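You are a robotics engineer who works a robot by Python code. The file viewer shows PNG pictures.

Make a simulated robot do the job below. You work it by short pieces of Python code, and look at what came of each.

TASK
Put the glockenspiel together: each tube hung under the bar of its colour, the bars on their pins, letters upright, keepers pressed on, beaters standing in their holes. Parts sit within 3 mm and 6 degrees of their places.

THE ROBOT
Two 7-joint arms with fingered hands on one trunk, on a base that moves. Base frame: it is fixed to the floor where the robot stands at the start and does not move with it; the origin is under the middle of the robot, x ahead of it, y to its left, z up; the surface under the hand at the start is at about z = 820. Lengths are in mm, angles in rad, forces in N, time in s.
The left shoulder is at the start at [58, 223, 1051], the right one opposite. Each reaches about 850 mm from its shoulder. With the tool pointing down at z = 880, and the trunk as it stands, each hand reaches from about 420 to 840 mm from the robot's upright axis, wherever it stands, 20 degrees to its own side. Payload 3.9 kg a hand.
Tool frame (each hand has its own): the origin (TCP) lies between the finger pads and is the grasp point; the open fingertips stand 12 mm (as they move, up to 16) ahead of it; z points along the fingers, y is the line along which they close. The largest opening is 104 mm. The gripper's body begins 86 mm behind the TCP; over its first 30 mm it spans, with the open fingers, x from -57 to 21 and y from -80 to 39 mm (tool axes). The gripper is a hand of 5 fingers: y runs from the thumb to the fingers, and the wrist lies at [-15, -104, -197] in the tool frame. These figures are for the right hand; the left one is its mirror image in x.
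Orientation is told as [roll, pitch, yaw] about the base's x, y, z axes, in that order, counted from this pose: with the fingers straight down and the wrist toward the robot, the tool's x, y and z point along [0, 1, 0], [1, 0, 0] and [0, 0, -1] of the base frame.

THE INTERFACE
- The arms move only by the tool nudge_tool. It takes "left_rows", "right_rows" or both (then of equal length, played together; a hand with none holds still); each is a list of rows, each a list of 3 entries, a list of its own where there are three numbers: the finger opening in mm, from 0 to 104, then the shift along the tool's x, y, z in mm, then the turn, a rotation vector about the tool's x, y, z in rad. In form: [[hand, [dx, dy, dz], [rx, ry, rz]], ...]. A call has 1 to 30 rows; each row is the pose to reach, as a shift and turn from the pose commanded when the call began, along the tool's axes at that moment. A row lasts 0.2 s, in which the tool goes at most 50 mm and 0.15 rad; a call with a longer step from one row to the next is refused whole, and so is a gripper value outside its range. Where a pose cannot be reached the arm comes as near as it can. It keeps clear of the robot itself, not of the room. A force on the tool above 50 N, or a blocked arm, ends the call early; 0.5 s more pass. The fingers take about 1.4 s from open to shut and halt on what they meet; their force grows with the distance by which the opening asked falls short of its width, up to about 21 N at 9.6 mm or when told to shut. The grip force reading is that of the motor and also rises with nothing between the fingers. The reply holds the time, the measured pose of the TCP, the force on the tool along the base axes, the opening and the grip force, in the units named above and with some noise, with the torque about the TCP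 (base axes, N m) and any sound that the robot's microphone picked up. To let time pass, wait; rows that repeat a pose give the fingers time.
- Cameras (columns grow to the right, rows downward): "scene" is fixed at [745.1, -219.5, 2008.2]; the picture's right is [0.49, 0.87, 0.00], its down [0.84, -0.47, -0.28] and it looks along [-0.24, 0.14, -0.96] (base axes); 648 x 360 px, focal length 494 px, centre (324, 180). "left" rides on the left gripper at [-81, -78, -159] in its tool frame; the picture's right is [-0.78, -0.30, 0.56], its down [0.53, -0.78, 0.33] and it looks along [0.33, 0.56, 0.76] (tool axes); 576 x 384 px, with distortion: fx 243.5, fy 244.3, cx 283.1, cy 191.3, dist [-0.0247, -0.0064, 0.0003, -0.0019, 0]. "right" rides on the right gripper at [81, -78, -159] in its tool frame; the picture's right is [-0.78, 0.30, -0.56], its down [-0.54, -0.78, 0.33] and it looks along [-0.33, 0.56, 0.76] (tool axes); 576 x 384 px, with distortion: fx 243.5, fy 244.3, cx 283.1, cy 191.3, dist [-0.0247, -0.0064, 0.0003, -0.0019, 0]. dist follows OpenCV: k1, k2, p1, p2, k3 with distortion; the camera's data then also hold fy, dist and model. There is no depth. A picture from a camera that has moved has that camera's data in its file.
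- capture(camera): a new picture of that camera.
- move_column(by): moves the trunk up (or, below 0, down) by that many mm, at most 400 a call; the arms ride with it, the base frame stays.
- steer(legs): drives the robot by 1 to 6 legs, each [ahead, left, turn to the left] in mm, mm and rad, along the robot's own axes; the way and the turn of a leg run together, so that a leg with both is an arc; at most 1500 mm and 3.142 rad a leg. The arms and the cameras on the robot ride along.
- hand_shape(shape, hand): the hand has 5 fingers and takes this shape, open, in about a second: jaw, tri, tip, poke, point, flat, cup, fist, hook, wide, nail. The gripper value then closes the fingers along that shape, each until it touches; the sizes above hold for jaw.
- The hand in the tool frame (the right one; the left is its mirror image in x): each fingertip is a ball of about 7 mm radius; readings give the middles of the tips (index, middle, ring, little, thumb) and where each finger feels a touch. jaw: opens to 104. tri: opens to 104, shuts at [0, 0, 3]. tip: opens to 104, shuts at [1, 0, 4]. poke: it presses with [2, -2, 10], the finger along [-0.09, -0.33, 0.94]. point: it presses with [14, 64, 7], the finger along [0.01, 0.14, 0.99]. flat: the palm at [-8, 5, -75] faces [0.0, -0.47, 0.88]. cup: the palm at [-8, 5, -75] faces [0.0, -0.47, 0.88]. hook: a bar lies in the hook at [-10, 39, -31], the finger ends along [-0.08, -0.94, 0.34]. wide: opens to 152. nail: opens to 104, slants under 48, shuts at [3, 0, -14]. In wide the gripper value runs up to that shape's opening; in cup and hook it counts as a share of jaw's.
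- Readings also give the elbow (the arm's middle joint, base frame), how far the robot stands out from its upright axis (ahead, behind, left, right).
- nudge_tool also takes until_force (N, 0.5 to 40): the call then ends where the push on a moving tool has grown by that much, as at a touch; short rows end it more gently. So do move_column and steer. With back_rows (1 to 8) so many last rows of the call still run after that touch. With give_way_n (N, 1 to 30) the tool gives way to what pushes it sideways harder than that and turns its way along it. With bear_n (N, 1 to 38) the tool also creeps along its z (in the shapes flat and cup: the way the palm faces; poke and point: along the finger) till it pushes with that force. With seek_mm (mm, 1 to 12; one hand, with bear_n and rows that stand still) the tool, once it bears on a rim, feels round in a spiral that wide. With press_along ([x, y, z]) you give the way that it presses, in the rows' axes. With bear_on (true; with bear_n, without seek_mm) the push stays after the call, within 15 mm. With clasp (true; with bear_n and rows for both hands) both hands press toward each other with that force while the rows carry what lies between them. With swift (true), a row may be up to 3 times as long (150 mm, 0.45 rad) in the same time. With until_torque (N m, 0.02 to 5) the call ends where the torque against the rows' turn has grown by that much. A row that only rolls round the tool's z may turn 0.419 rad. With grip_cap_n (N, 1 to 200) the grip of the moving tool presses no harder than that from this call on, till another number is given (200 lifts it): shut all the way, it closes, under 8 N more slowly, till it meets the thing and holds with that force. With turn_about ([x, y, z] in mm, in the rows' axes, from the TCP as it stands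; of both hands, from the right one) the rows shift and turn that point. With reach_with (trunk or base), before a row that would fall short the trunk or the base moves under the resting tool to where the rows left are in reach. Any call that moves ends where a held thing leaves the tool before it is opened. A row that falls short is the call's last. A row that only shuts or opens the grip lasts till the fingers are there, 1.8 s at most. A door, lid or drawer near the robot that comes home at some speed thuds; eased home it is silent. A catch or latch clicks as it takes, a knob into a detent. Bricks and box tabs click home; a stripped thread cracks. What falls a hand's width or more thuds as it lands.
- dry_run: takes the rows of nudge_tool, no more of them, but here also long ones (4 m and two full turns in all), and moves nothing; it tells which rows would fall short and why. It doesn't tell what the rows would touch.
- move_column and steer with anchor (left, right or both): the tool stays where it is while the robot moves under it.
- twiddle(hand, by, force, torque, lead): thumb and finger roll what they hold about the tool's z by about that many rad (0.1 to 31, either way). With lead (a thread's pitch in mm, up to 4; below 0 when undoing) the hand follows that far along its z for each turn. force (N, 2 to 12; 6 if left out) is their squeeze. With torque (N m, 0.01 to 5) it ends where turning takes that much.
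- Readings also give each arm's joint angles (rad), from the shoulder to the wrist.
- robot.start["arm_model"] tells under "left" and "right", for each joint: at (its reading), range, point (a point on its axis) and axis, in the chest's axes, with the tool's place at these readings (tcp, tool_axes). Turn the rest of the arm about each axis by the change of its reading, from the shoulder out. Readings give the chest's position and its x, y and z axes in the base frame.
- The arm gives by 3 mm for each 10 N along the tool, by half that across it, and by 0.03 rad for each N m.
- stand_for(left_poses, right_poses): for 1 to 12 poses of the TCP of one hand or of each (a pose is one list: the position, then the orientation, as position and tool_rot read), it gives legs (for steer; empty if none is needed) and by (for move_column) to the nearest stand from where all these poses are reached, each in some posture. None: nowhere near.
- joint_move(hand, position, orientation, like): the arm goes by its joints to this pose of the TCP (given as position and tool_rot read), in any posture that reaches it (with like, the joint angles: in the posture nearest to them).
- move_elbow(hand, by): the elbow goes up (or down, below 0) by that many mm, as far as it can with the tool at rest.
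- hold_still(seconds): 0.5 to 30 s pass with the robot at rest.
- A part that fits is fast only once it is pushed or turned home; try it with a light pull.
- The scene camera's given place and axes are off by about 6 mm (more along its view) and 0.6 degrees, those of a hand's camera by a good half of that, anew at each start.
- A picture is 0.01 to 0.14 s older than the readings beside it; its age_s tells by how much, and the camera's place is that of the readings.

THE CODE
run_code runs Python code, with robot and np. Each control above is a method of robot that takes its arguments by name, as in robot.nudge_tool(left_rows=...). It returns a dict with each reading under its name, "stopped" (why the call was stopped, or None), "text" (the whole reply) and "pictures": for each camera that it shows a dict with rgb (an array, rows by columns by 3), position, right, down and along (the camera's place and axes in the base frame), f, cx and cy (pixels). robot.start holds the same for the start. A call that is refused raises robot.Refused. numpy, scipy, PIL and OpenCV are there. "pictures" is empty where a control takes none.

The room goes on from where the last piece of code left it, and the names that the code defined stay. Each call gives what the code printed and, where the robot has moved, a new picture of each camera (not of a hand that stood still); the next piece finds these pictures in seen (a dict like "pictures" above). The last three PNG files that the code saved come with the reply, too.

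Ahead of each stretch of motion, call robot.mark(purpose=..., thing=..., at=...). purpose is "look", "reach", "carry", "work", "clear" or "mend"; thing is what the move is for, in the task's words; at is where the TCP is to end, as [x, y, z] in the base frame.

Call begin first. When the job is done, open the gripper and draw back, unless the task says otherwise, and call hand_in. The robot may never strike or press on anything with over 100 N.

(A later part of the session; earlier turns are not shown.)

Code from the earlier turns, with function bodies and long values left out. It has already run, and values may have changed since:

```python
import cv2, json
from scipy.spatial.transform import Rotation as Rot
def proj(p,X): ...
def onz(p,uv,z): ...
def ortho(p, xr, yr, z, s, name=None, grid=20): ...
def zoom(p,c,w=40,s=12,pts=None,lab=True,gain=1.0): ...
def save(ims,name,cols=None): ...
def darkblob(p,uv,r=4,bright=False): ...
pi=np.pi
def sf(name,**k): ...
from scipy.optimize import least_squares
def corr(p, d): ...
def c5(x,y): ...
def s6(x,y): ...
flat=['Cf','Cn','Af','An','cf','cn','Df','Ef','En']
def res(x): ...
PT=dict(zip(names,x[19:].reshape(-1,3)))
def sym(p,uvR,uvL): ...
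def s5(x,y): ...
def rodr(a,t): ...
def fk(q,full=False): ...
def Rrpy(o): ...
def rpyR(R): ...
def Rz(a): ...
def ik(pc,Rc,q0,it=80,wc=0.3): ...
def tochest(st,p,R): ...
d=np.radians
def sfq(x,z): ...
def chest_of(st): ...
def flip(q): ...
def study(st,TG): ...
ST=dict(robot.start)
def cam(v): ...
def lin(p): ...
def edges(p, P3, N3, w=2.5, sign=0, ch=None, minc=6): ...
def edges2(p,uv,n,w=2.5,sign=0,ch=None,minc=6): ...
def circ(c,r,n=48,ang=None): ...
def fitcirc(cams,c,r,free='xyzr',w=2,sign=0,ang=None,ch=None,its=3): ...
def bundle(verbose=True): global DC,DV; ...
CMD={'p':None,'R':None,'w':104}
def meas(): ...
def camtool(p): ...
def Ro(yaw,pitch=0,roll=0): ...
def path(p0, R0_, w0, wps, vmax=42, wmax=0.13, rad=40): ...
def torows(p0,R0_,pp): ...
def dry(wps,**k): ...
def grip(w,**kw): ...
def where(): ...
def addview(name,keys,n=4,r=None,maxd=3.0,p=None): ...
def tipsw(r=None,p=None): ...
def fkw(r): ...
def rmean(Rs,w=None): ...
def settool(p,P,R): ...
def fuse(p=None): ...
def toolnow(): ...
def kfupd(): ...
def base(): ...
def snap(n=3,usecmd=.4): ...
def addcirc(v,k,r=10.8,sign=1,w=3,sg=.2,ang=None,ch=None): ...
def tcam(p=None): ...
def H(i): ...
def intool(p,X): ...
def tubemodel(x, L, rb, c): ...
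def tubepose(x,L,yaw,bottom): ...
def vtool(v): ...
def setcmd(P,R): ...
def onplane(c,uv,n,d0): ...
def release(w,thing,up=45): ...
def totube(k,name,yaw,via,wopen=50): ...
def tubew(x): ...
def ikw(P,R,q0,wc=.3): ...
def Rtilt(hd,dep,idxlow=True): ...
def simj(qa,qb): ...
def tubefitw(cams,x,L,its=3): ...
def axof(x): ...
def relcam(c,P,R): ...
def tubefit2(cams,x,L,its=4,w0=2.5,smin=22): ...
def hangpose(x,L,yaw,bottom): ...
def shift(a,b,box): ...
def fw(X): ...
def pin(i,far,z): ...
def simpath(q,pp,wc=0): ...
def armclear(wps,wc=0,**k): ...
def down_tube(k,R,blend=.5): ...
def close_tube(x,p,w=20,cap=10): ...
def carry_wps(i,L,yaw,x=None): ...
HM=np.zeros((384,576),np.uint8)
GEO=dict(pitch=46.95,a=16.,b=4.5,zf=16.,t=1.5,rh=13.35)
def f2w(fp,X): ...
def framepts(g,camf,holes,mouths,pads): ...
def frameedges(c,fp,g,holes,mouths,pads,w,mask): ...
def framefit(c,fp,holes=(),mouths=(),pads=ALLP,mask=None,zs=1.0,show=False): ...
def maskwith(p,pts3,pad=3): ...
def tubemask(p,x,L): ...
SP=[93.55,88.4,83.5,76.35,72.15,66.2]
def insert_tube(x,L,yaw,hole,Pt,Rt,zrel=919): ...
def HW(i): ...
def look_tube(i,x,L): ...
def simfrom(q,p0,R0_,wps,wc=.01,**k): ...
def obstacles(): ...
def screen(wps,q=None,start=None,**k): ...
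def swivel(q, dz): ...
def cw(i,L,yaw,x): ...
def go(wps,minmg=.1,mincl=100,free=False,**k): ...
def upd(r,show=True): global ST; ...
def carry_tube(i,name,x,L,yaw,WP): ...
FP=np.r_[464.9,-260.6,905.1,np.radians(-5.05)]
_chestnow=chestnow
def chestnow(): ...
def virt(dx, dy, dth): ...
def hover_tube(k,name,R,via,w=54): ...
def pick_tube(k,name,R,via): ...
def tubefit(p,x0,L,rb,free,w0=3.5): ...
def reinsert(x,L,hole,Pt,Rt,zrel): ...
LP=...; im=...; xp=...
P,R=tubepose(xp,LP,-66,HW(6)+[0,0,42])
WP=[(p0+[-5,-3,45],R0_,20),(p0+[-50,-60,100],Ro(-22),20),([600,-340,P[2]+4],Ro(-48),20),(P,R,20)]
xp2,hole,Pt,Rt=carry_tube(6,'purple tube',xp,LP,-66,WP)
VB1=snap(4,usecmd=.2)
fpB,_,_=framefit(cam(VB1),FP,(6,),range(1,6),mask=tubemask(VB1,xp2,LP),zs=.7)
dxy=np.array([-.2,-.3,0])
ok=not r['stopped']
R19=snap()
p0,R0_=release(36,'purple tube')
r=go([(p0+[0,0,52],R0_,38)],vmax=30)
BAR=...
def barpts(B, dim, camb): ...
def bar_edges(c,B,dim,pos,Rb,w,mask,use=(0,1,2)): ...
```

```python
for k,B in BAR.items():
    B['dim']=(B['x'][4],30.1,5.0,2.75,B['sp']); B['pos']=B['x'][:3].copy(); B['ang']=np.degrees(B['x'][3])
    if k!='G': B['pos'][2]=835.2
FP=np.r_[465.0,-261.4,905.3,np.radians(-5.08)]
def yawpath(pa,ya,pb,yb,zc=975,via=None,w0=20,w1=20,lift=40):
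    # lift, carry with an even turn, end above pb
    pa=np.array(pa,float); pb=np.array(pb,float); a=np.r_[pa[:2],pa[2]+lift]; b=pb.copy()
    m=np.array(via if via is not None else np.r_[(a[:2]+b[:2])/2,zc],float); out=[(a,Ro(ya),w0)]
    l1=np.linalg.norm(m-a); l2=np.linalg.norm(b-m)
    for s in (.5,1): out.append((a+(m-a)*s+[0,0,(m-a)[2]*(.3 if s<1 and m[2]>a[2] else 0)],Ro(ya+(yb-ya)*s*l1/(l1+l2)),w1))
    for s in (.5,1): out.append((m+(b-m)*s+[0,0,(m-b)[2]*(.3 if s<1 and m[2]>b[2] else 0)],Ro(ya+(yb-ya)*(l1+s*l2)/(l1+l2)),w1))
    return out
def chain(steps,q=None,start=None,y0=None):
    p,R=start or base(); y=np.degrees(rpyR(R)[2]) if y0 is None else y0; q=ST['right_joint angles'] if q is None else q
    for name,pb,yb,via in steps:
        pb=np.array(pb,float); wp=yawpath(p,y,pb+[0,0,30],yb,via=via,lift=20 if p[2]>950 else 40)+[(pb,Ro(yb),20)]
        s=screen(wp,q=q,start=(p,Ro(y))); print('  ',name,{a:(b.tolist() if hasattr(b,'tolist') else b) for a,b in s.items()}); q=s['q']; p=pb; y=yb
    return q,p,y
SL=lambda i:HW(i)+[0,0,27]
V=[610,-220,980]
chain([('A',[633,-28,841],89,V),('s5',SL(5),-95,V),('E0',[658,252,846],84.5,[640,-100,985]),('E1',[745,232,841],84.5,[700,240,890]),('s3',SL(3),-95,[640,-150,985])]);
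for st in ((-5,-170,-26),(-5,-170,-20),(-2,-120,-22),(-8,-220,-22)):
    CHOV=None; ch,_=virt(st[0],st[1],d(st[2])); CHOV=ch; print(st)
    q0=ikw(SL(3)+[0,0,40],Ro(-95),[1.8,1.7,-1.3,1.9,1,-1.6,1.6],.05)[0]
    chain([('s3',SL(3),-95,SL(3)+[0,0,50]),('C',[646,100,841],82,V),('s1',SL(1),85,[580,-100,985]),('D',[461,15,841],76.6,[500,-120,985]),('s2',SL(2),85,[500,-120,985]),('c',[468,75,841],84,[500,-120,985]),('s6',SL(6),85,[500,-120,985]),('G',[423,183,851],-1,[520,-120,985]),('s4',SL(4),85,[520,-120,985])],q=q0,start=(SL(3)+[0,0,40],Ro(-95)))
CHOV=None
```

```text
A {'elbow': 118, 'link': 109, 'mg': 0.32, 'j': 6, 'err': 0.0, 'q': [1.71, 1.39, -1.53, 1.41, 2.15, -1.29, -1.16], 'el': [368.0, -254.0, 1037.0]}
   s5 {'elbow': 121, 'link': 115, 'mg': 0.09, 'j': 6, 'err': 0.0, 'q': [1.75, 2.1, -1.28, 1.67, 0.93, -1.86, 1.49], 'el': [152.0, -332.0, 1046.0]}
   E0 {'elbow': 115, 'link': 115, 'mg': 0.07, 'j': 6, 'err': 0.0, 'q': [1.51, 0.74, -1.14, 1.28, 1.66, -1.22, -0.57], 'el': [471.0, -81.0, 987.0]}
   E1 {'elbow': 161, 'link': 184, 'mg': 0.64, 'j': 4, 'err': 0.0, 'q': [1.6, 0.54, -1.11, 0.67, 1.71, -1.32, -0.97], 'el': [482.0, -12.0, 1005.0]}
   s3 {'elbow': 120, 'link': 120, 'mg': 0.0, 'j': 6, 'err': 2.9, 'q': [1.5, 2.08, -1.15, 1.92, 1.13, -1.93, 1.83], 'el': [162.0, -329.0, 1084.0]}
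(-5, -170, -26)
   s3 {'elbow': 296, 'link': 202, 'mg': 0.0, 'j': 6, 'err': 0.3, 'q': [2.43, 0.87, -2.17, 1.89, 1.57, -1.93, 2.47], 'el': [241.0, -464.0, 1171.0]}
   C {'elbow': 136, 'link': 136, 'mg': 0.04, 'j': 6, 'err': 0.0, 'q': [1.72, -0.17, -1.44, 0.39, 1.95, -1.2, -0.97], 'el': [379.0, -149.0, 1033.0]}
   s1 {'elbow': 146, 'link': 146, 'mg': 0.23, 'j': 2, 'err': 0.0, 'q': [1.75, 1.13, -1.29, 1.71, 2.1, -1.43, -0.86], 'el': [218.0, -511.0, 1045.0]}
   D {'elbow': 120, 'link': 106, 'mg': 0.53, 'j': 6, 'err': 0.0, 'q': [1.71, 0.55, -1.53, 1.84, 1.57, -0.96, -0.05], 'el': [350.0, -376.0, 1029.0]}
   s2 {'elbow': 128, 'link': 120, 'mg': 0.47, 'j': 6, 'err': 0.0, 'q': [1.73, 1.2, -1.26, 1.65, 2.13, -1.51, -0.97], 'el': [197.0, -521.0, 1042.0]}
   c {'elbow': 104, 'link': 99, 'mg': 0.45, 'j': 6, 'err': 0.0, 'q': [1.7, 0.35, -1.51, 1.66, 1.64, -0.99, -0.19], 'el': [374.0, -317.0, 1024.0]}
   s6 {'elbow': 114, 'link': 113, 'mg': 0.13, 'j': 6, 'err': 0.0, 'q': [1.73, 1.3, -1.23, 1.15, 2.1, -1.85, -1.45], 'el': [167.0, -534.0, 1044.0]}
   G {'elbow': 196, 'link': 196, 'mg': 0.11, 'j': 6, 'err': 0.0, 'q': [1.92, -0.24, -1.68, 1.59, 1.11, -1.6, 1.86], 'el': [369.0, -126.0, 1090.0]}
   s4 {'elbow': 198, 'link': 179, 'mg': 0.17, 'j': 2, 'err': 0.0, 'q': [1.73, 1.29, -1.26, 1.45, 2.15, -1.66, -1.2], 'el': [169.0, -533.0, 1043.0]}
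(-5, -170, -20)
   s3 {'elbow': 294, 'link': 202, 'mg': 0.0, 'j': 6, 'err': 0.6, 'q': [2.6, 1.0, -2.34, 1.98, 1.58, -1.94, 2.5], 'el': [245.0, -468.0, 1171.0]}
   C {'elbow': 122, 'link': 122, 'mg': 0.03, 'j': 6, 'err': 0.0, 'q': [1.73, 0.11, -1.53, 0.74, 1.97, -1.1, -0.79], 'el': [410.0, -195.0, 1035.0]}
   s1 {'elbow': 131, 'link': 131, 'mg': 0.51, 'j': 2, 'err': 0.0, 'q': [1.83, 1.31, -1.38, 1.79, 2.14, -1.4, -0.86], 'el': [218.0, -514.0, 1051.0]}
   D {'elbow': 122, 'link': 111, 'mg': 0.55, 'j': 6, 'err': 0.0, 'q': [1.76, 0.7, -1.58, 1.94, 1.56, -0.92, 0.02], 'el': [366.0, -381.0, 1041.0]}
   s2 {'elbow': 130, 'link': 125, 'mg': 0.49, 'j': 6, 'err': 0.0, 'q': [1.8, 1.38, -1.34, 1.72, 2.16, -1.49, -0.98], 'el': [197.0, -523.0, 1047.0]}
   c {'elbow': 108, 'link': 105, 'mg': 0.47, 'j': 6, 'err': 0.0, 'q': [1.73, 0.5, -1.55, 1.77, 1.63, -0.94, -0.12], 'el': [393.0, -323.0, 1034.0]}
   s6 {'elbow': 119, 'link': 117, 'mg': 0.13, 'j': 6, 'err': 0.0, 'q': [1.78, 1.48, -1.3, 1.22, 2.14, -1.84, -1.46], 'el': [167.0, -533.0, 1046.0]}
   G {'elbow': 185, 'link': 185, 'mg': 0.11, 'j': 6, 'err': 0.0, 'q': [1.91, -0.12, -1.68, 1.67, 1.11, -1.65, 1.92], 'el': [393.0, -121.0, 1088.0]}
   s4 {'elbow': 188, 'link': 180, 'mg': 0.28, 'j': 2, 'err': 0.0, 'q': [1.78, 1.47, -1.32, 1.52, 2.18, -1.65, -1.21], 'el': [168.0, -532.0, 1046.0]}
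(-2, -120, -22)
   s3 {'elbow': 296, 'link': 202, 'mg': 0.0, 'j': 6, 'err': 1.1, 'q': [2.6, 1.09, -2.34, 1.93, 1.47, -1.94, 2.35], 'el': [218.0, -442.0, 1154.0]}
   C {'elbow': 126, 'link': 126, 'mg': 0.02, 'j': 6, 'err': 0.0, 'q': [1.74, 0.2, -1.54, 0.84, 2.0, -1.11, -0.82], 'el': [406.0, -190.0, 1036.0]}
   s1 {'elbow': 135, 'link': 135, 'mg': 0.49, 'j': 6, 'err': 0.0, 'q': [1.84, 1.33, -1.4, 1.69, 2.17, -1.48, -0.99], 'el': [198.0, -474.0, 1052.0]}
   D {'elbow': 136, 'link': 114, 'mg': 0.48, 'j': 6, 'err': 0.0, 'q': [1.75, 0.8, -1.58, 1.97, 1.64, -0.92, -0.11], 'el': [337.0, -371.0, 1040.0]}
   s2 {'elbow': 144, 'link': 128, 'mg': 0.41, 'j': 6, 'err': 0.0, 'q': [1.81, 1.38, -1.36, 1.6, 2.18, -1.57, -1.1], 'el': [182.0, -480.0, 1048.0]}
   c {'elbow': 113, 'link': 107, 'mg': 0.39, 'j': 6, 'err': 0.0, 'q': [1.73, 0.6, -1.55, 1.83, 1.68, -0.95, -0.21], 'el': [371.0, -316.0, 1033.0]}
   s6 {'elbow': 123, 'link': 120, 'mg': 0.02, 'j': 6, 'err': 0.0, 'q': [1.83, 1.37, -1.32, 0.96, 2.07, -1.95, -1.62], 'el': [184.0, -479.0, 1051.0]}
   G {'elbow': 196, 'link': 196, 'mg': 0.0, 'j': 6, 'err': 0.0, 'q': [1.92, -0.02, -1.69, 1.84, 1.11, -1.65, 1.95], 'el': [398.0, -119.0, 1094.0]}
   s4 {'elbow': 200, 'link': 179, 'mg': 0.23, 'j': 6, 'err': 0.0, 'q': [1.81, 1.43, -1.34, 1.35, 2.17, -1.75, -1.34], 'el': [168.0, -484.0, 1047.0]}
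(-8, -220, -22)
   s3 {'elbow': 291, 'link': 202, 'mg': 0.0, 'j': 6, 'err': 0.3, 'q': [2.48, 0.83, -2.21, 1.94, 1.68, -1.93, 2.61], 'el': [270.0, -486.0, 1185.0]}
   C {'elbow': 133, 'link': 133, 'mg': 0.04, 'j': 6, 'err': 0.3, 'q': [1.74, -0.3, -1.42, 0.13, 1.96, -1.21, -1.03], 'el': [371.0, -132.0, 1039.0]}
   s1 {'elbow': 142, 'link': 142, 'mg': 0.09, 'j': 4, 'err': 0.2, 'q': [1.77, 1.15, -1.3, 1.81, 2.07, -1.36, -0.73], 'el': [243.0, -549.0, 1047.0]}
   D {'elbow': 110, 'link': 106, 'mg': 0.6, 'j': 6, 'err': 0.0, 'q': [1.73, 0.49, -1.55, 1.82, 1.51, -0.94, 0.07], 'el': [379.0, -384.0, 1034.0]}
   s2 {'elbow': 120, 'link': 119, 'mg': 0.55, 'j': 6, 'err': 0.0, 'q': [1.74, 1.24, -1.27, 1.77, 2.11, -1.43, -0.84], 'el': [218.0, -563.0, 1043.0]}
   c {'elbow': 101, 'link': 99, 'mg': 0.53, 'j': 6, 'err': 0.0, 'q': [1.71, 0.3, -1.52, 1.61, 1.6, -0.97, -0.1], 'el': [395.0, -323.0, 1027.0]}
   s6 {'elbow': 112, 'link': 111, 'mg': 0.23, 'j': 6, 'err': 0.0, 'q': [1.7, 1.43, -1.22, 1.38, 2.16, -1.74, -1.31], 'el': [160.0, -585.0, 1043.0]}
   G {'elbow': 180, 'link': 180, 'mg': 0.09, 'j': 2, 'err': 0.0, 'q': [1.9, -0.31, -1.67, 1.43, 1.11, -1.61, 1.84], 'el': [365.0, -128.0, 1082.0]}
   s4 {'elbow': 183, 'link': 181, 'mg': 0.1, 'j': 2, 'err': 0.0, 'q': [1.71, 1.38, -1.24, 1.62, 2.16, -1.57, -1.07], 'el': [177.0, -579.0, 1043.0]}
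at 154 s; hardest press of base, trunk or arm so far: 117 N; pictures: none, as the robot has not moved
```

```python
def virt(dx,dy,dth,dz=0):
    c,Rc=_chestnow(); b=np.r_[ST['robot x, y, heading'][:2],0]; T=lambda p:Rz(dth)@(p-b)+b+[dx,dy,0]; p0,R0_=base()
    fwd=Rz(ST['robot x, y, heading'][2])[:,0]; c=c+fwd*(-.45*dz)+[0,0,1.05*dz]; Rc=Rc@Rot.from_euler('y',-.0015*dz).as_matrix()
    return (T(c),Rz(dth)@Rc),(T(p0+[0,0,dz]),Rz(dth)@R0_)
def chain(steps,q=None,start=None,y0=None,brief=True):
    p,R=start or base(); y=np.degrees(rpyR(R)[2]) if y0 is None else y0; q=ST['right_joint angles'] if q is None else q; out=[]
    for name,pb,yb,via in steps:
        pb=np.array(pb,float); wp=yawpath(p,y,pb+[0,0,25],yb,via=via,lift=1 if p[2]>950 else 27)+[(pb,Ro(yb),20)]
        s=screen(wp,q=q,start=(p,Ro(y))); out.append('%s: cl%d/%d mg%.2f(j%d)'%(name,s['elbow'],s['link'],s['mg'],s['j'])); q=s['q']; p=pb; y=yb
    print('  ',' | '.join(out)); return q,p,y
V=[620,-220,970]; V2=[640,-120,970]
for dz,dth in ((0,0),(30,0),(50,0),(40,4)):
    CHOV=None; ch,st=virt(0,0,d(dth),dz); CHOV=ch; print(dz,dth)
    q0=ikw(st[0],st[1],ST['right_joint angles'],0)[0]
    chain([('A',[633,-28,841],89,V),('s5',SL(5),-95,V),('E0',[658,252,846],84.5,V2),('E1',[745,232,841],84.5,[700,240,870]),('s3',SL(3),-95,V2),('C',[646,100,841],82,V2),('s1',SL(1),85,[580,-100,970]),('D',[461,15,841],76.6,[520,-120,970]),('s2',SL(2),85,[520,-120,970]),('G',[423,183,851],-1,[540,-120,970]),('s4',SL(4),85,[540,-120,970]),('c',[468,75,841],84,[520,-120,970])],q=q0,start=st)
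CHOV=None
```

```text
0 0
   A: cl119/111 mg0.37(j6) | s5: cl122/116 mg0.10(j6) | E0: cl115/115 mg0.09(j6) | E1: cl167/187 mg0.64(j4) | s3: cl120/120 mg0.00(j6) | C: cl83/83 mg0.01(j6) | s1: cl87/87 mg0.30(j6) | D: cl220/152 mg0.26(j4) | s2: cl223/162 mg0.20(j6) | G: cl66/66 mg0.00(j4) | s4: cl132/132 mg0.00(j4) | c: cl151/131 mg0.00(j6)
30 0
   A: cl149/137 mg0.36(j6) | s5: cl152/143 mg0.15(j6) | E0: cl148/148 mg0.14(j6) | E1: cl200/205 mg0.44(j4) | s3: cl154/154 mg0.00(j6) | C: cl119/119 mg0.00(j6) | s1: cl123/123 mg0.35(j6) | D: cl226/156 mg0.30(j4) | s2: cl230/166 mg0.25(j6) | G: cl111/111 mg0.00(j4) | s4: cl139/139 mg0.00(j4) | c: cl170/147 mg0.00(j6)
50 0
   A: cl168/148 mg0.36(j6) | s5: cl172/158 mg0.19(j6) | E0: cl170/170 mg0.18(j6) | E1: cl219/220 mg0.09(j4) | s3: cl175/175 mg0.02(j6) | C: cl142/142 mg0.02(j6) | s1: cl147/147 mg0.39(j6) | D: cl233/160 mg0.33(j4) | s2: cl238/171 mg0.30(j6) | G: cl130/130 mg0.00(j4) | s4: cl141/141 mg0.00(j4) | c: cl183/157 mg0.07(j6)
40 4
   A: cl161/145 mg0.36(j6) | s5: cl164/153 mg0.19(j6) | E0: cl159/159 mg0.19(j6) | E1: cl208/212 mg0.58(j4) | s3: cl163/163 mg0.02(j6) | C: cl138/138 mg0.03(j6) | s1: cl142/142 mg0.33(j6) | D: cl236/161 mg0.28(j4) | s2: cl240/172 mg0.24(j6) | G: cl124/124 mg0.00(j4) | s4: cl148/148 mg0.00(j4) | c: cl186/159 mg0.00(j6)
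at 154 s; hardest press of base, trunk or arm so far: 117 N; pictures: none, as the robot has not moved
```

```python
for dy,dth,dz in ((80,-4,0),(80,-4,30),(120,-8,0),(120,-8,30),(160,-10,30),(120,-4,50)):
    CHOV=None; ch,st=virt(dy*.087,dy,d(dth),dz); CHOV=ch; print(dy,dth,dz,end='')
    q0=ikw(st[0],st[1],ST['right_joint angles'],0)[0]
    q,p,y=chain([('A',[633,-28,841],89,V),('s5',SL(5),-95,V),('E0',[658,252,846],84.5,V2),('E1',[745,232,841],84.5,[700,240,870]),('s3',SL(3),-95,V2),('C',[646,100,841],82,V2)],q=q0,start=st)
print(q)
for dy,dth,dz in ((-170,-14,30),(-200,-14,30),(-170,-18,30),(-200,-10,30),(-170,-14,60)):
    CHOV=None; ch,st=virt(dy*.087,dy,d(dth),dz); CHOV=ch; print(dy,dth,dz,end='')
    q0=ikw([600,-100,960],Ro(82),[1.6,.9,-1.3,1.3,1.9,-1.3,-.8],0)[0]
    chain([('C',[646,100,841],82,[620,0,960]),('s1',SL(1),85,[580,-100,970]),('D',[461,15,841],76.6,[520,-120,970]),('s2',SL(2),85,[520,-120,970]),('G',[423,183,851],-1,[540,-120,970]),('s4',SL(4),85,[540,-120,970]),('c',[468,75,841],84,[520,-120,970]),('s6',SL(6),85,[520,-120,970])],q=q0,start=(np.array([600,-100,960.]),Ro(82)))
CHOV=None
```

```text
80 -4 0   A: cl138/130 mg0.37(j6) | s5: cl141/135 mg0.24(j6) | E0: cl143/143 mg0.23(j6) | E1: cl175/201 mg0.66(j6) | s3: cl148/148 mg0.04(j6) | C: cl125/125 mg0.05(j6)
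80 -4 30   A: cl168/153 mg0.36(j6) | s5: cl171/159 mg0.30(j6) | E0: cl173/173 mg0.29(j6) | E1: cl204/219 mg0.53(j4) | s3: cl178/178 mg0.11(j6) | C: cl153/153 mg0.11(j6)
120 -8 0   A: cl144/141 mg0.37(j6) | s5: cl148/146 mg0.30(j6) | E0: cl155/155 mg0.29(j6) | E1: cl177/211 mg0.62(j4) | s3: cl161/161 mg0.10(j6) | C: cl139/139 mg0.10(j6)
120 -8 30   A: cl173/166 mg0.36(j6) | s5: cl178/172 mg0.37(j6) | E0: cl185/185 mg0.36(j6) | E1: cl206/230 mg0.41(j4) | s3: cl191/190 mg0.17(j6) | C: cl166/166 mg0.17(j6)
160 -10 30   A: cl188/174 mg0.37(j6) | s5: cl192/185 mg0.45(j6) | E0: cl199/199 mg0.44(j6) | E1: cl207/242 mg0.35(j4) | s3: cl206/190 mg0.25(j6) | C: cl185/185 mg0.24(j6)
120 -4 50   A: cl198/175 mg0.36(j6) | s5: cl202/183 mg0.43(j6) | E0: cl204/204 mg0.42(j6) | E1: cl221/241 mg0.48(j4) | s3: cl209/195 mg0.24(j6) | C: cl188/188 mg0.24(j6)
[ 1.47  1.2  -1.46  1.3   2.09 -1.13 -1.11]
-170 -14 30   C: cl122/122 mg0.62(j2) | s1: cl127/127 mg0.59(j6) | D: cl110/101 mg0.57(j4) | s2: cl117/114 mg0.55(j6) | G: cl157/157 mg0.23(j6) | s4: cl167/167 mg0.22(j6) | c: cl108/104 mg0.38(j6) | s6: cl117/115 mg0.20(j6)
-200 -14 30   C: cl131/131 mg0.50(j2) | s1: cl130/130 mg0.52(j2) | D: cl103/99 mg0.62(j4) | s2: cl111/110 mg0.58(j6) | G: cl161/161 mg0.26(j6) | s4: cl169/169 mg0.25(j6) | c: cl106/104 mg0.44(j6) | s6: cl116/114 mg0.27(j6)
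-170 -18 30   C: cl143/143 mg0.46(j2) | s1: cl137/137 mg0.48(j2) | D: cl115/102 mg0.58(j6) | s2: cl122/116 mg0.53(j6) | G: cl167/167 mg0.28(j6) | s4: cl174/174 mg0.28(j6) | c: cl112/106 mg0.38(j6) | s6: cl121/118 mg0.20(j6)
-200 -10 30   C: cl115/115 mg0.66(j2) | s1: cl122/122 mg0.63(j6) | D: cl100/99 mg0.56(j4) | s2: cl109/109 mg0.55(j4) | G: cl154/154 mg0.21(j6) | s4: cl164/163 mg0.20(j6) | c: cl105/103 mg0.44(j6) | s6: cl114/113 mg0.27(j6)
-170 -14 60   C: cl157/157 mg0.52(j4) | s1: cl152/152 mg0.56(j2) | D: cl133/113 mg0.63(j4) | s2: cl140/127 mg0.62(j6) | G: cl164/164 mg0.26(j6) | s4: cl170/170 mg0.25(j6) | c: cl126/118 mg0.47(j6) | s6: cl136/130 mg0.29(j6)
at 154 s; hardest press of base, trunk or arm so far: 117 N; pictures: none, as the robot has not moved
```

```python
B=BAR['A']
robot.mark(purpose='reach',thing=B['name'],at=[633,-28,841])
r=upd(robot.move_column(by=45)); r=upd(robot.steer(legs=[[60,116,-0.105]])); CMD['p']=None; print(r['robot x, y, heading'],r['chest position'])
r=upd(robot.hand_shape(shape='tri',hand='right')); CMD['w']=r['right_grip_width']; CMD['p']=None
p0,R0_=base(); y0=np.degrees(rpyR(R0_)[2])
def Rbar(yaw): return Ro(yaw)@Rot.from_euler('x',RX).as_matrix()
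RX=-0.015
ya=B['ang']-90
WP=[([560,-260,985],Ro(y0+(ya-y0)*.42),50),([628,-70,930],Ro(y0+(ya-y0)*.88),46),(B['pos']+[0,0,38],Rbar(ya),44)]
print(ya,screen(WP+[(B['pos']+[0,0,6],Rbar(ya),44)]))
r=go(WP,hold=1); Pm,Rm=where(); print(r['right_fingertips'])
```

```text
t 154.9 stop None | p [447.0, -494.7, 1017.6] o [  0.2   0.7 -66. ] F [-0.2, -0.3, 0.2] w 37.5 0.0 | q [ 1.49  2.2  -1.13  1.52  1.16 -1.47  0.92] el [111.8, -331.1, 1132.8]
t 156.8 stop None | p [384.5, -411.7, 1019.2] o [  0.2   0.7 -72.2] F [0.7, 0.7, -0.1] w 37.5 0.0 | q [ 1.49  2.2  -1.13  1.52  1.16 -1.47  0.92] el [66.0, -214.9, 1131.7]
[11.7, 297.9, 0.35] [20.1, 298.6, 1092.7]
t 157.7 stop None | p [384.5, -411.4, 1019.5] o [  0.2   0.7 -72.2] F [-0.4, 0.1, -0.3] w 99.8 0.1 | q [ 1.49  2.2  -1.13  1.52  1.16 -1.47  0.92] el [66.0, -214.9, 1131.7]
88.87482391393857 {'elbow': 178, 'link': 168, 'mg': np.float64(0.38), 'j': 2, 'err': np.float64(0.0), 'q': array([ 1.45,  1.26, -1.4 ,  1.02,  2.2 , -1.43, -1.53]), 'el': array([ 344., -146., 1063.])}
t 163.2 stop None | p [632.6, -30.3, 872.1] o [ 0.2 -0.9 88.9] F [-0.1, -0.3, -0.1] w 44.8 0.0 | q [ 1.55  1.29 -1.44  1.05  2.19 -1.48 -1.48] el [340.1, -149.5, 1075.2]
tool [631.8 -30.3 871.9] [ 0.1  -0.91 88.95] | cmd (array([633.2, -27.7, 873.2]), array([ 0.  , -0.86, 88.87]))
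[[8.9, 29.2, 3.8], [-9.3, 29.9, 3.8], [-25.4, -6.1, -54.5], [-37.1, -8.3, -61.0], [-0.4, -29.7, 2.8]]
at 163 s; hardest press of base, trunk or arm so far: 117 N; pictures: scene, right, left
```

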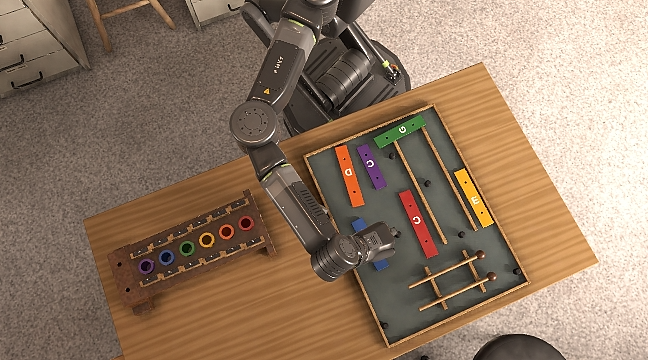

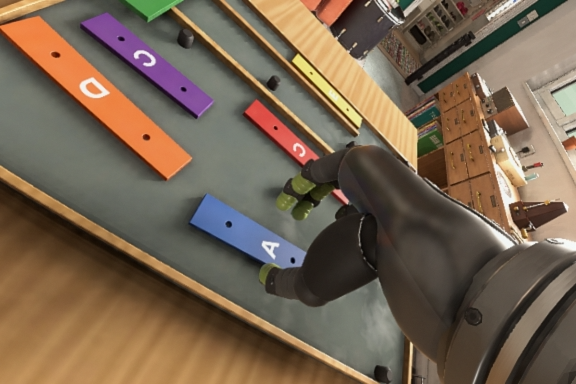

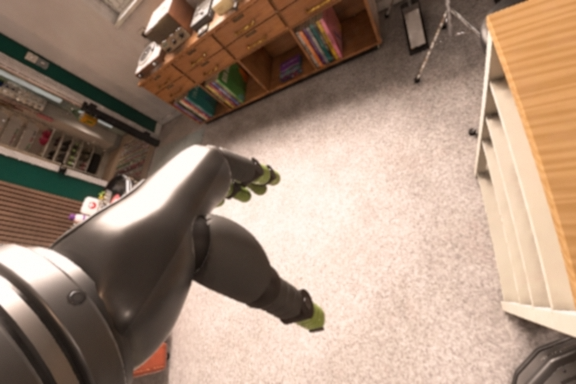

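```python
R20=addview('R20',['Df','Dn','cf','cn','An','Af'],p=snap(usecmd=.2)); bundle()
Pt,Rt=vtool('R20'); print(Pt,PT['An'],PT['Af'])
def barfit(c,B,pos,Rb,free=(0,1,5),mask=None,ws=(4,2,1.2),pri=None,use=(0,1,2)):
    mask=HM if mask is None else mask; x=np.zeros(6); free=list(free)
    pose=lambda x:(pos+Rb@x[:3],Rb@Rot.from_rotvec(x[3:]).as_matrix())
    for w in ws:
        cb,e,n,ok,S=bar_edges(c,B,B['dim'],*pose(x),w,mask,use); P=barpts(B,B['dim'],cb)[0]; wt=np.where(S==2,.5,1)[ok]
        def f(y):
            z=x.copy(); z[free]=y; p_,R_=pose(z); r=((proj(c,P@R_.T+p_)-e)*n).sum(1)[ok]*wt
            return r if pri is None else np.r_[r,(z/pri)[free]*.2]
        s=least_squares(f,x[free],loss='cauchy',f_scale=.25,x_scale=np.array([1,1,1,.02,.02,.02])[free]); x[free]=s.x
    p_,R_=pose(x); return p_,R_,(round(np.median(abs(s.fun)),2),int(ok.sum())),proj(c,P@R_.T+p_)[ok]
ZB=np.mean([PT[k][2] for k in flat]); print('bar top',ZB)
pb,Rb,e,uv=barfit(cam('R20'),B,np.r_[B['pos'][:2],ZB],Rz(d(B['ang']))); print(pb,np.degrees(np.arctan2(Rb[1,0],Rb[0,0])),e)
setcmd(.7*Pt+.3*CMD['p'],rmean([Rt,CMD['R']]))
r=go([(pb+[0,0,13],Rbar(ya),42)],vmax=12,show=False)
r=go([(pb+[0,0,1],Rbar(ya),42)],vmax=2,until_force=2.5); where(); print(r['right_fingertips'],r.get('right_touch'))
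R21=snap(); save([zoom(R21,(265,235),70,7)],'a.png')
print(barfit(tcam(R21),B,intool(R21,pb),R21['tool'][1].T@Rb)[:3])
```

```text
[('Df', [1.6, 0.4]), ('Dn', [2.2, 1.2]), ('cf', [0.9, 0.6]), ('cn', [1.7, 1.1]), ('An', [0.6, -0.2]), ('Af', [0.2, -0.2])]
cost 46.7 n 486 222
s [-1.98 -4.42 -0.81] [ 3.6  3.5 -8.8] sd [2.7 2.9 1.4] [2.4 2.2 1.1]
r [-2.55  0.36 -0.9 ] [0.9 2.4 8.9] sd [0.5 0.4 0.6] [0.9 1.  0.9]
l [ 0.77 -0.72  0.47] [-1.4 -3.9 -2.5] sd [0.9 0.9 0.9] [1.8 2.1 1.7]
R11 [-0.23  0.44  0.42] [-1.  -0.4  0. ]
R13 [-0.03 -0.53  0.41] [0.4 0.7 0.2]
R14 [-0.09  0.13  0.14] [-1.   0.4 -0.1]
R16 [ 0.47 -0.24  0.17] [-0.4 -0.1  0.6]
R18 [ 0.06 -0.27 -0.12] [ 0.8 -0.1  0.4]
R20 [-0.01  0.03 -1.12] [ 0.4 -0.6 -0.4]
[631.46296285 -30.6284852  872.79431251] [596.96883256 -26.90805319 834.89987725] [669.12712721 -28.20843672 834.85475037]
bar top 834.8526731532544
[632.9257048  -27.63736996 834.85267315] 178.98797094223139 (np.float64(0.06), 51)
t 166.9 stop stopped in row 7 (right hand): the force on the tool changed by as much as was asked; the commanded pose now lies on the row's line, as far along as the tool got | p [634.6, -24.5, 840.5] o [ 0.2 -0.9 88.8] F [-0.2, -0.7, 0.0] w 42.6 0.1 | q [ 1.48  1.28 -1.44  1.04  2.22 -1.42 -1.52] el [343.4, -145.4, 1065.0]
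tool [633.5 -25.3 840.8] [ 0.13 -0.91 88.85] | cmd None
[[8.8, 27.5, 3.4], [-9.1, 27.5, 3.7], [-25.4, -6.1, -54.5], [-37.4, -7.7, -62.1], [0.0, -29.4, 3.3]] None
(array([-0.07962029, -1.32129539,  5.87905805]), array([[ 0.99999073, -0.00362691,  0.00231883],
       [-0.00366326, -0.99986739,  0.01586749],
       [ 0.00226097, -0.01587583, -0.99987141]]), (np.float64(0.12), 40))
at 167 s; hardest press of base, trunk or arm so far: 117 N; pictures: scene, right, a.png
```

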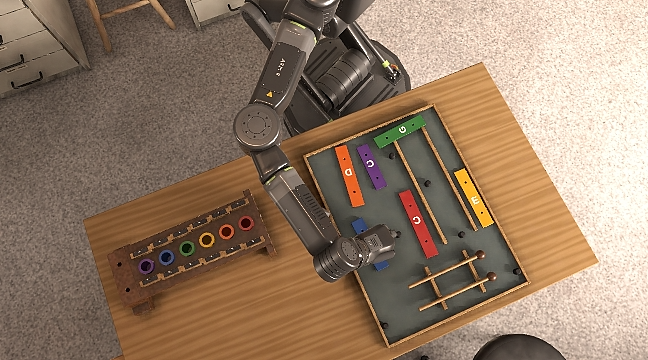

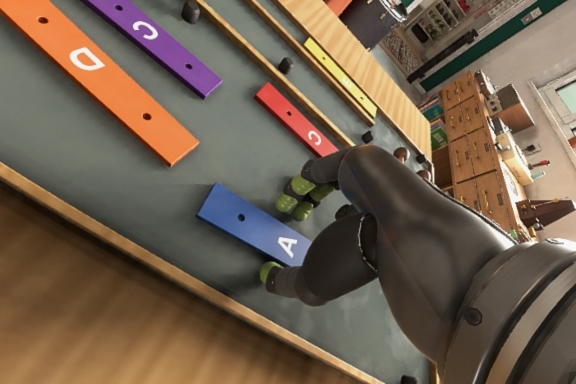

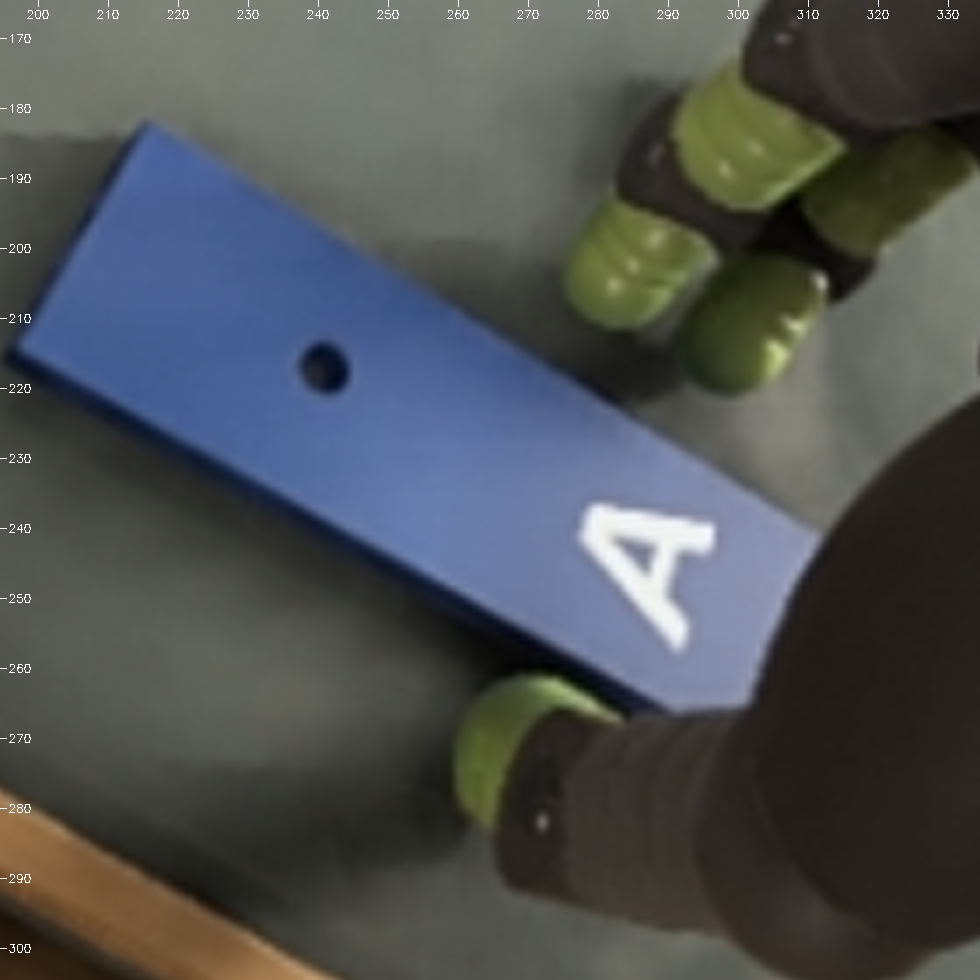

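```python
r=grip(15,grip_cap_n=8,bear_n=3); print(r['right_touch']); where()
p0,R0_=base()
r=go([(p0+[0,0,20],R0_,15)],vmax=7,hold=1); print(r['right_touch'],r['right_fingertips'],r.get('right_mean force'))
R22=snap(); save([zoom(R22,(265,235),70,7)],'a.png')
Pt,Rt=R22['tool']
bA=barfit(tcam(R22),B,np.array([0,0,5.5]),R21['tool'][1].T@Rb,free=range(6),pri=np.array([5,5,2,.05,.05,.05])); print(bA[:3])
```

```text
t 168.4 stop None | p [634.3, -25.3, 843.1] o [ 0.1 -1.  88.8] F [0.4, 0.2, 7.3] w 21.8 7.8 | q [ 1.48  1.27 -1.43  1.04  2.22 -1.42 -1.52] el [347.9, -145.0, 1067.1]
   tips [[7.5, 15.1, 4.3], [-8.1, 15.8, 2.0], [-25.2, -5.7, -61.5], [-36.4, -7.0, -66.3], [1.6, -16.0, 2.4]]
[[7.7, 12.3, 9.5], [-6.7, 13.1, 9.7], None, None, [-0.9, -15.8, 8.7]]
tool [633.7 -25.9 843. ] [-2.000e-02 -1.070e+00  8.883e+01] | cmd None
t 169.8 stop None | p [633.2, -24.6, 860.3] o [ 0.2 -0.9 88.8] F [-0.9, -0.2, -1.0] w 18.5 7.6 | q [ 1.51  1.28 -1.41  1.06  2.19 -1.45 -1.49] el [341.5, -147.0, 1070.2]
[[12.5, 13.3, 11.2], [-7.6, 14.6, 11.4], None, None, [-6.2, -16.6, 10.2]] [[9.7, 13.3, 3.6], [-7.5, 14.7, 3.9], [-25.6, -4.8, -65.1], [-36.9, -6.7, -70.5], [-0.2, -14.9, 1.8]] None
(array([-0.61796851, -1.47700295, 10.50954674]), array([[ 0.99911041, -0.04207818,  0.00279505],
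       [-0.0421305 , -0.99305733,  0.10982791],
       [-0.00184571, -0.10984797, -0.99394669]]), (np.float64(0.1), 40))
at 170 s; hardest press of base, trunk or arm so far: 117 N; pictures: scene, right, a.png
```

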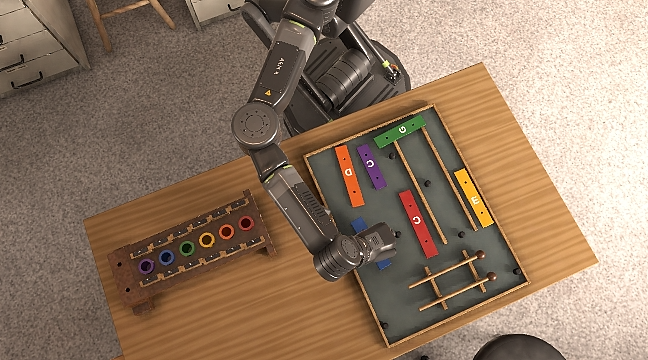

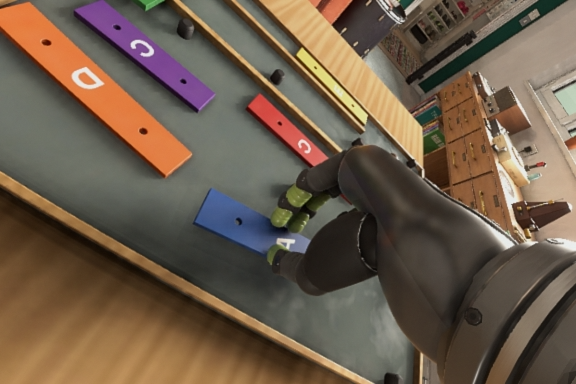

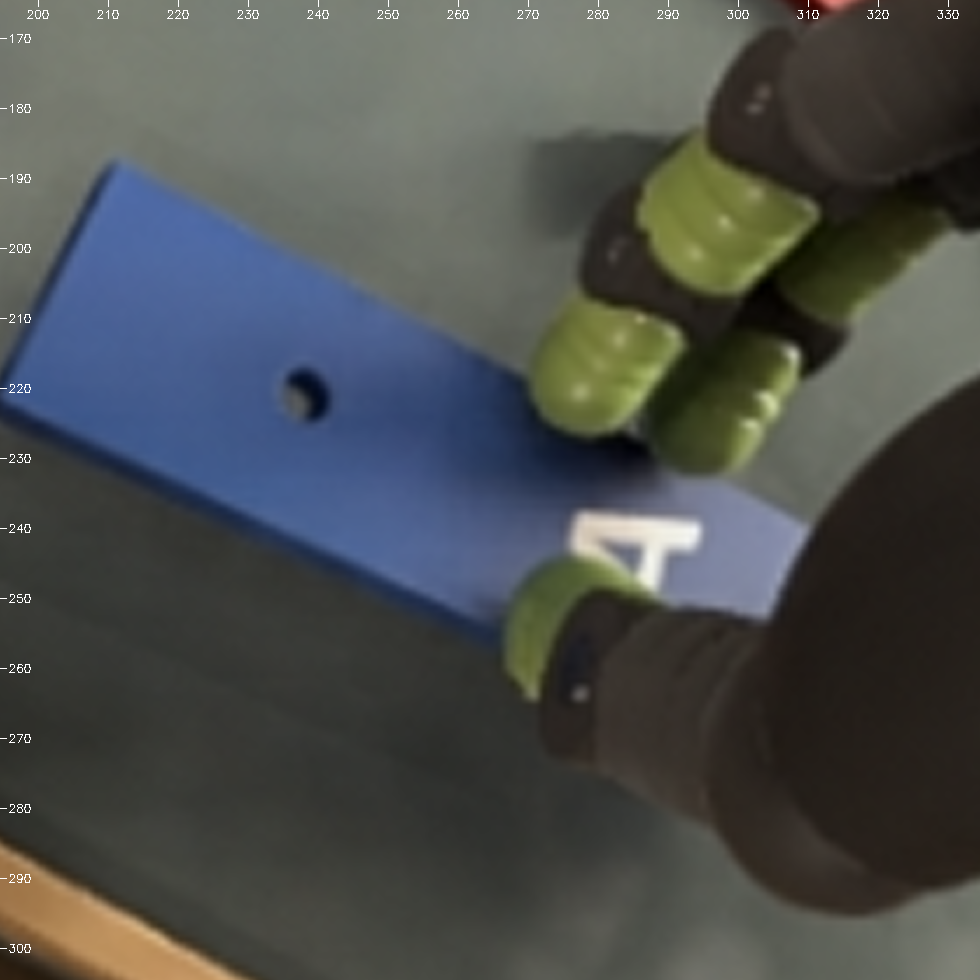

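```python
r=upd(robot.hold_still(seconds=1.5)); print(r['right_touch'],r.get('right_mean force'))
R23=snap(); b2=barfit(tcam(R23),B,bA[0],bA[1],free=range(6),pri=np.array([5,5,2,.05,.05,.05])); print(b2[:3])
print(np.abs(R23['rgb'][170:270,190:320].astype(float)-R22['rgb'][170:270,190:320]).mean())
save([zoom(R23,(265,235),70,7,pts=b2[3])],'a.png')
```

```text
t 171.3 stop None | p [633.2, -24.8, 860.1] o [ 0.2 -0.9 88.8] F [-0.4, -0.2, -0.9] w 18.5 7.9 | q [ 1.51  1.28 -1.41  1.05  2.19 -1.45 -1.49] el [341.5, -147.0, 1070.2]
[[12.9, 13.1, 10.9], [-8.0, 14.2, 10.9], None, None, [-6.4, -16.3, 10.2]] [-0.14, 0.12, -0.56]
(array([-0.54291361, -1.2280797 ,  9.77996291]), array([[ 0.99838959, -0.0548127 ,  0.01462192],
       [-0.05558453, -0.99670924,  0.05900042],
       [ 0.01133983, -0.05971815, -0.99815087]]), (np.float64(0.08), 49))
2.074923076923077
at 171 s; hardest press of base, trunk or arm so far: 117 N; pictures: scene, a.png
```

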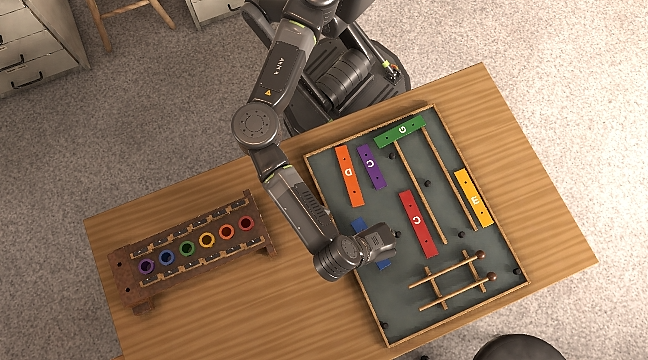

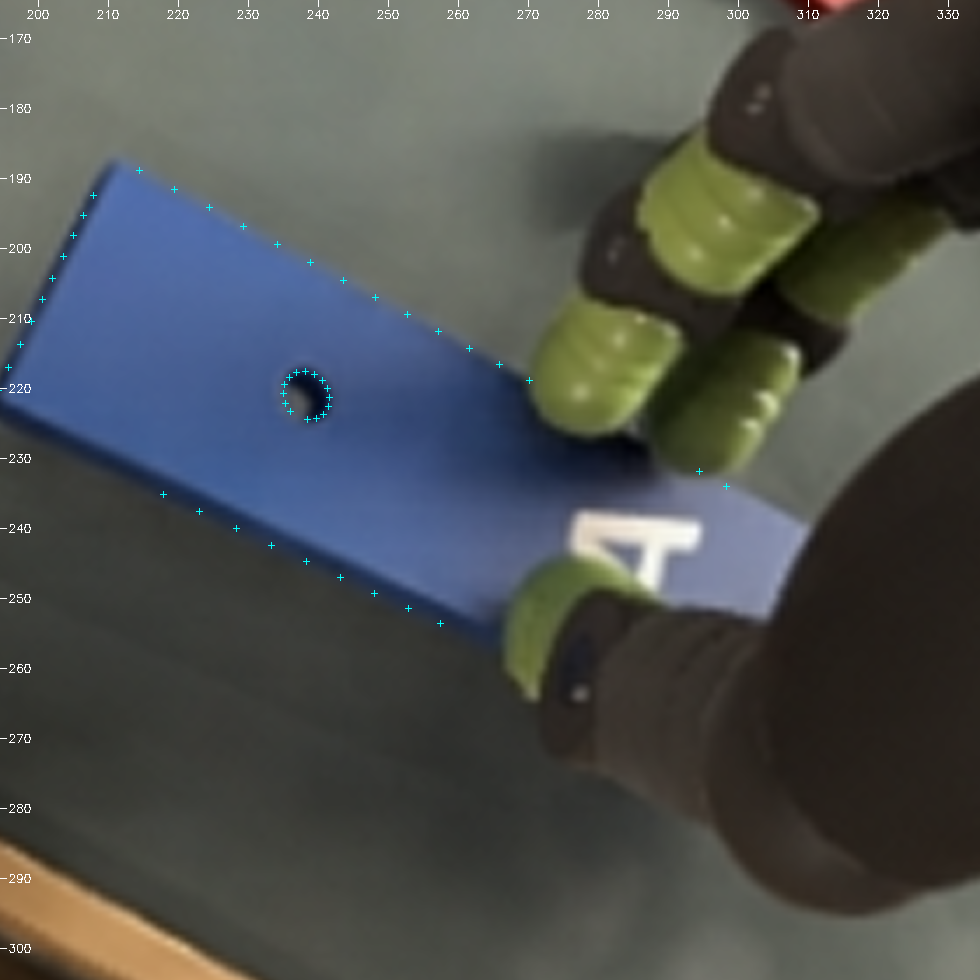

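```python
def bar_prior(touch,Rin):
    t=np.array([touch[i] for i in (0,1,4) if touch[i] is not None],float); return t
def barfit2(cams,masks,B,pos,Rb,pri,ws=(3.5,2,1.2,1.2)):
    x=np.zeros(6); pose=lambda x:(pos+Rb@x[:3],Rb@Rot.from_rotvec(x[3:]).as_matrix())
    for w in ws:
        E=[bar_edges(c,B,B['dim'],*pose(x),w if c['f']<400 else min(w,1.6),m) for c,m in zip(cams,masks)]
        E=[(barpts(B,B['dim'],cb)[0][ok],e[ok],n[ok],(np.where(S==2,.4,1)*(1 if c['f']<400 else np.where(S==1,.3,.8)))[ok]) for c,(cb,e,n,ok,S) in zip(cams,E)]
        def f(y):
            p_,R_=pose(y); return np.concatenate([((proj(c,P@R_.T+p_)-e)*n).sum(1)*wt for c,(P,e,n,wt) in zip(cams,E)]+[y/pri*.35])
        s=least_squares(f,x,loss='soft_l1',f_scale=.25,x_scale=[1,1,1,.02,.02,.02]); x=s.x
    p_,R_=pose(x); return p_,R_,(round(np.median(abs(s.fun)),2),[len(a[0]) for a in E]),[proj(c,a[0]@R_.T+p_) for c,a in zip(cams,E)]
def eul(R): return np.degrees(Rot.from_matrix(R@np.diag([1,-1,-1.]) if R[0,0]>0 else R@np.diag([-1,1,-1.])).as_euler('xyz')).round(2)
HMB=HM.copy(); cv2.fillPoly(HMB,[np.array([(267,215),(270,228),(300,236),(312,222),(300,190),(280,195)],np.int32),np.array([(263,250),(275,241),(300,247),(300,270),(263,270)],np.int32)],1)
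def Rin(roll,pitch,yaw,sgn=1): return Rot.from_euler('xyz',np.radians([roll,pitch,yaw])).as_matrix()@np.diag([sgn,-sgn,-1.])
PRI=np.array([5,5,.5,.025,.025,.1])
pA,RA,e,uv=barfit2([tcam(R23)],[HMB],B,np.array([-.5,-1.2,10.4]),Rin(1.3,0,-3),PRI); print(pA.round(2),eul(RA),e)
def barplace(B,pin_,Rin_,fp,dz):
    # dz: height of the bar's underside above the felt
    Rw=Rz(fp[3]); c=f2w(fp,[0,-GEO['pitch']*(B['slot']-1),GEO['zf']+dz+5])[0]; R=Rw@Rin_.T; return c-R@pin_,R
P,R=barplace(B,pA,RA,FP,23); print(P,np.degrees(rpyR(R)))
p0,R0_=base(); yb=np.degrees(rpyR(R)[2])
WP=[(p0+[0,-5,35],R0_,15),([625,-110,945],Ro(55),15),([590,-260,966],Ro(-10),15),([510,-400,966],Ro(-72),15),(P+[0,0,3],R,15)]
print(screen(WP+[(P-[0,0,25],R,15)]))
robot.mark(purpose='carry',thing=B['name'],at=(P-[0,0,23]).round().tolist())
r=go(WP,vmax=30,wmax=.115,hold=1); where(); print(r['right_touch'])
```

```text
[-0.62 -0.92 10.42] [ 2.51 -0.19 -3.51] (np.float64(0.08), [47])
[ 448.93680459 -448.08594371  959.37112548] [  0.34566523  -2.49558732 -98.59547406]
{'elbow': 187, 'link': 183, 'mg': np.float64(0.45), 'j': 6, 'err': np.float64(0.0), 'q': array([ 1.47,  1.88, -1.32,  1.21,  0.94, -1.51,  1.41]), 'el': array([ 168., -223., 1109.])}
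DRY: right hand would fall short: row 28 (row 28: the arm is stretched; short by 14.0 mm and 4.381 rad; another posture of the arm reaches the last pose; with reach_with the robot looks for a place from which the rows are in reach)
Traceback (most recent call last):
  File "code84", line 26, in <module>
    r=go(WP,vmax=30,wmax=.115,hold=1); where(); print(r['right_touch'])
  File "code64", line 6, in go
    r=_go(wps,**k)
  File "code15", line 41, in go
    if 'fall short' in t: print('DRY:',t); raise RuntimeError('would fall short')
                                           ^^^^^^^^^^^^^^^^^^^^^^^^^^^^^^^^^^^^^^
RuntimeError: would fall short
at 171 s; hardest press of base, trunk or arm so far: 117 N; pictures: scene
```

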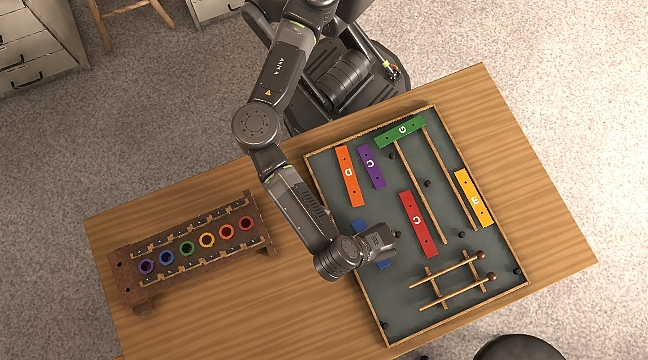

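```python
def torows(p0,R0_,pp):
    out=[]; last=np.zeros(3)
    for p,R,w in pp:
        v=Rot.from_matrix(R0_.T@R).as_rotvec(); a=np.linalg.norm(v)
        if a>1e-6:
            v2=v/a*(a-2*pi)
            if np.linalg.norm(v2-last)<np.linalg.norm(v-last): v=v2
        last=v; out.append([round(float(w),1),(R0_.T@(p-p0)).round(2).tolist(),v.round(4).tolist()])
    return out
print(dry(WP,vmax=30,wmax=.115),len(path(p0,R0_,15,WP,30,.115)))
r=go(WP,vmax=30,wmax=.115,hold=1); where(); print(r['right_touch'])
```

```text
every row is in reach 32
t 175.3 stop None | p [588.8, -257.1, 963.4] o [-0.2 -0.2 -9.3] F [0.1, 1.2, -0.8] w 18.5 7.2 | q [ 1.61  1.82 -1.26  1.42  1.48 -1.15  0.12] el [184.8, -219.8, 1096.5]
t 179.6 stop None | p [447.7, -448.7, 963.8] o [  0.3  -2.6 -98.6] F [-0.3, 0.7, -0.4] w 18.5 7.6 | q [ 1.48  1.87 -1.23  1.2   0.9  -1.58  1.35] el [169.4, -221.1, 1110.9]
tool [ 447.3 -448.7  962.6] [  0.41  -2.6  -98.61] | cmd (array([ 448.9, -448.1,  962.4]), array([  0.35,  -2.5 , -98.6 ]))
[[13.5, 13.4, 11.6], [-8.0, 14.4, 11.5], None, None, [-6.4, -15.6, 10.7]]
at 180 s; hardest press of base, trunk or arm so far: 117 N; pictures: scene, right
```

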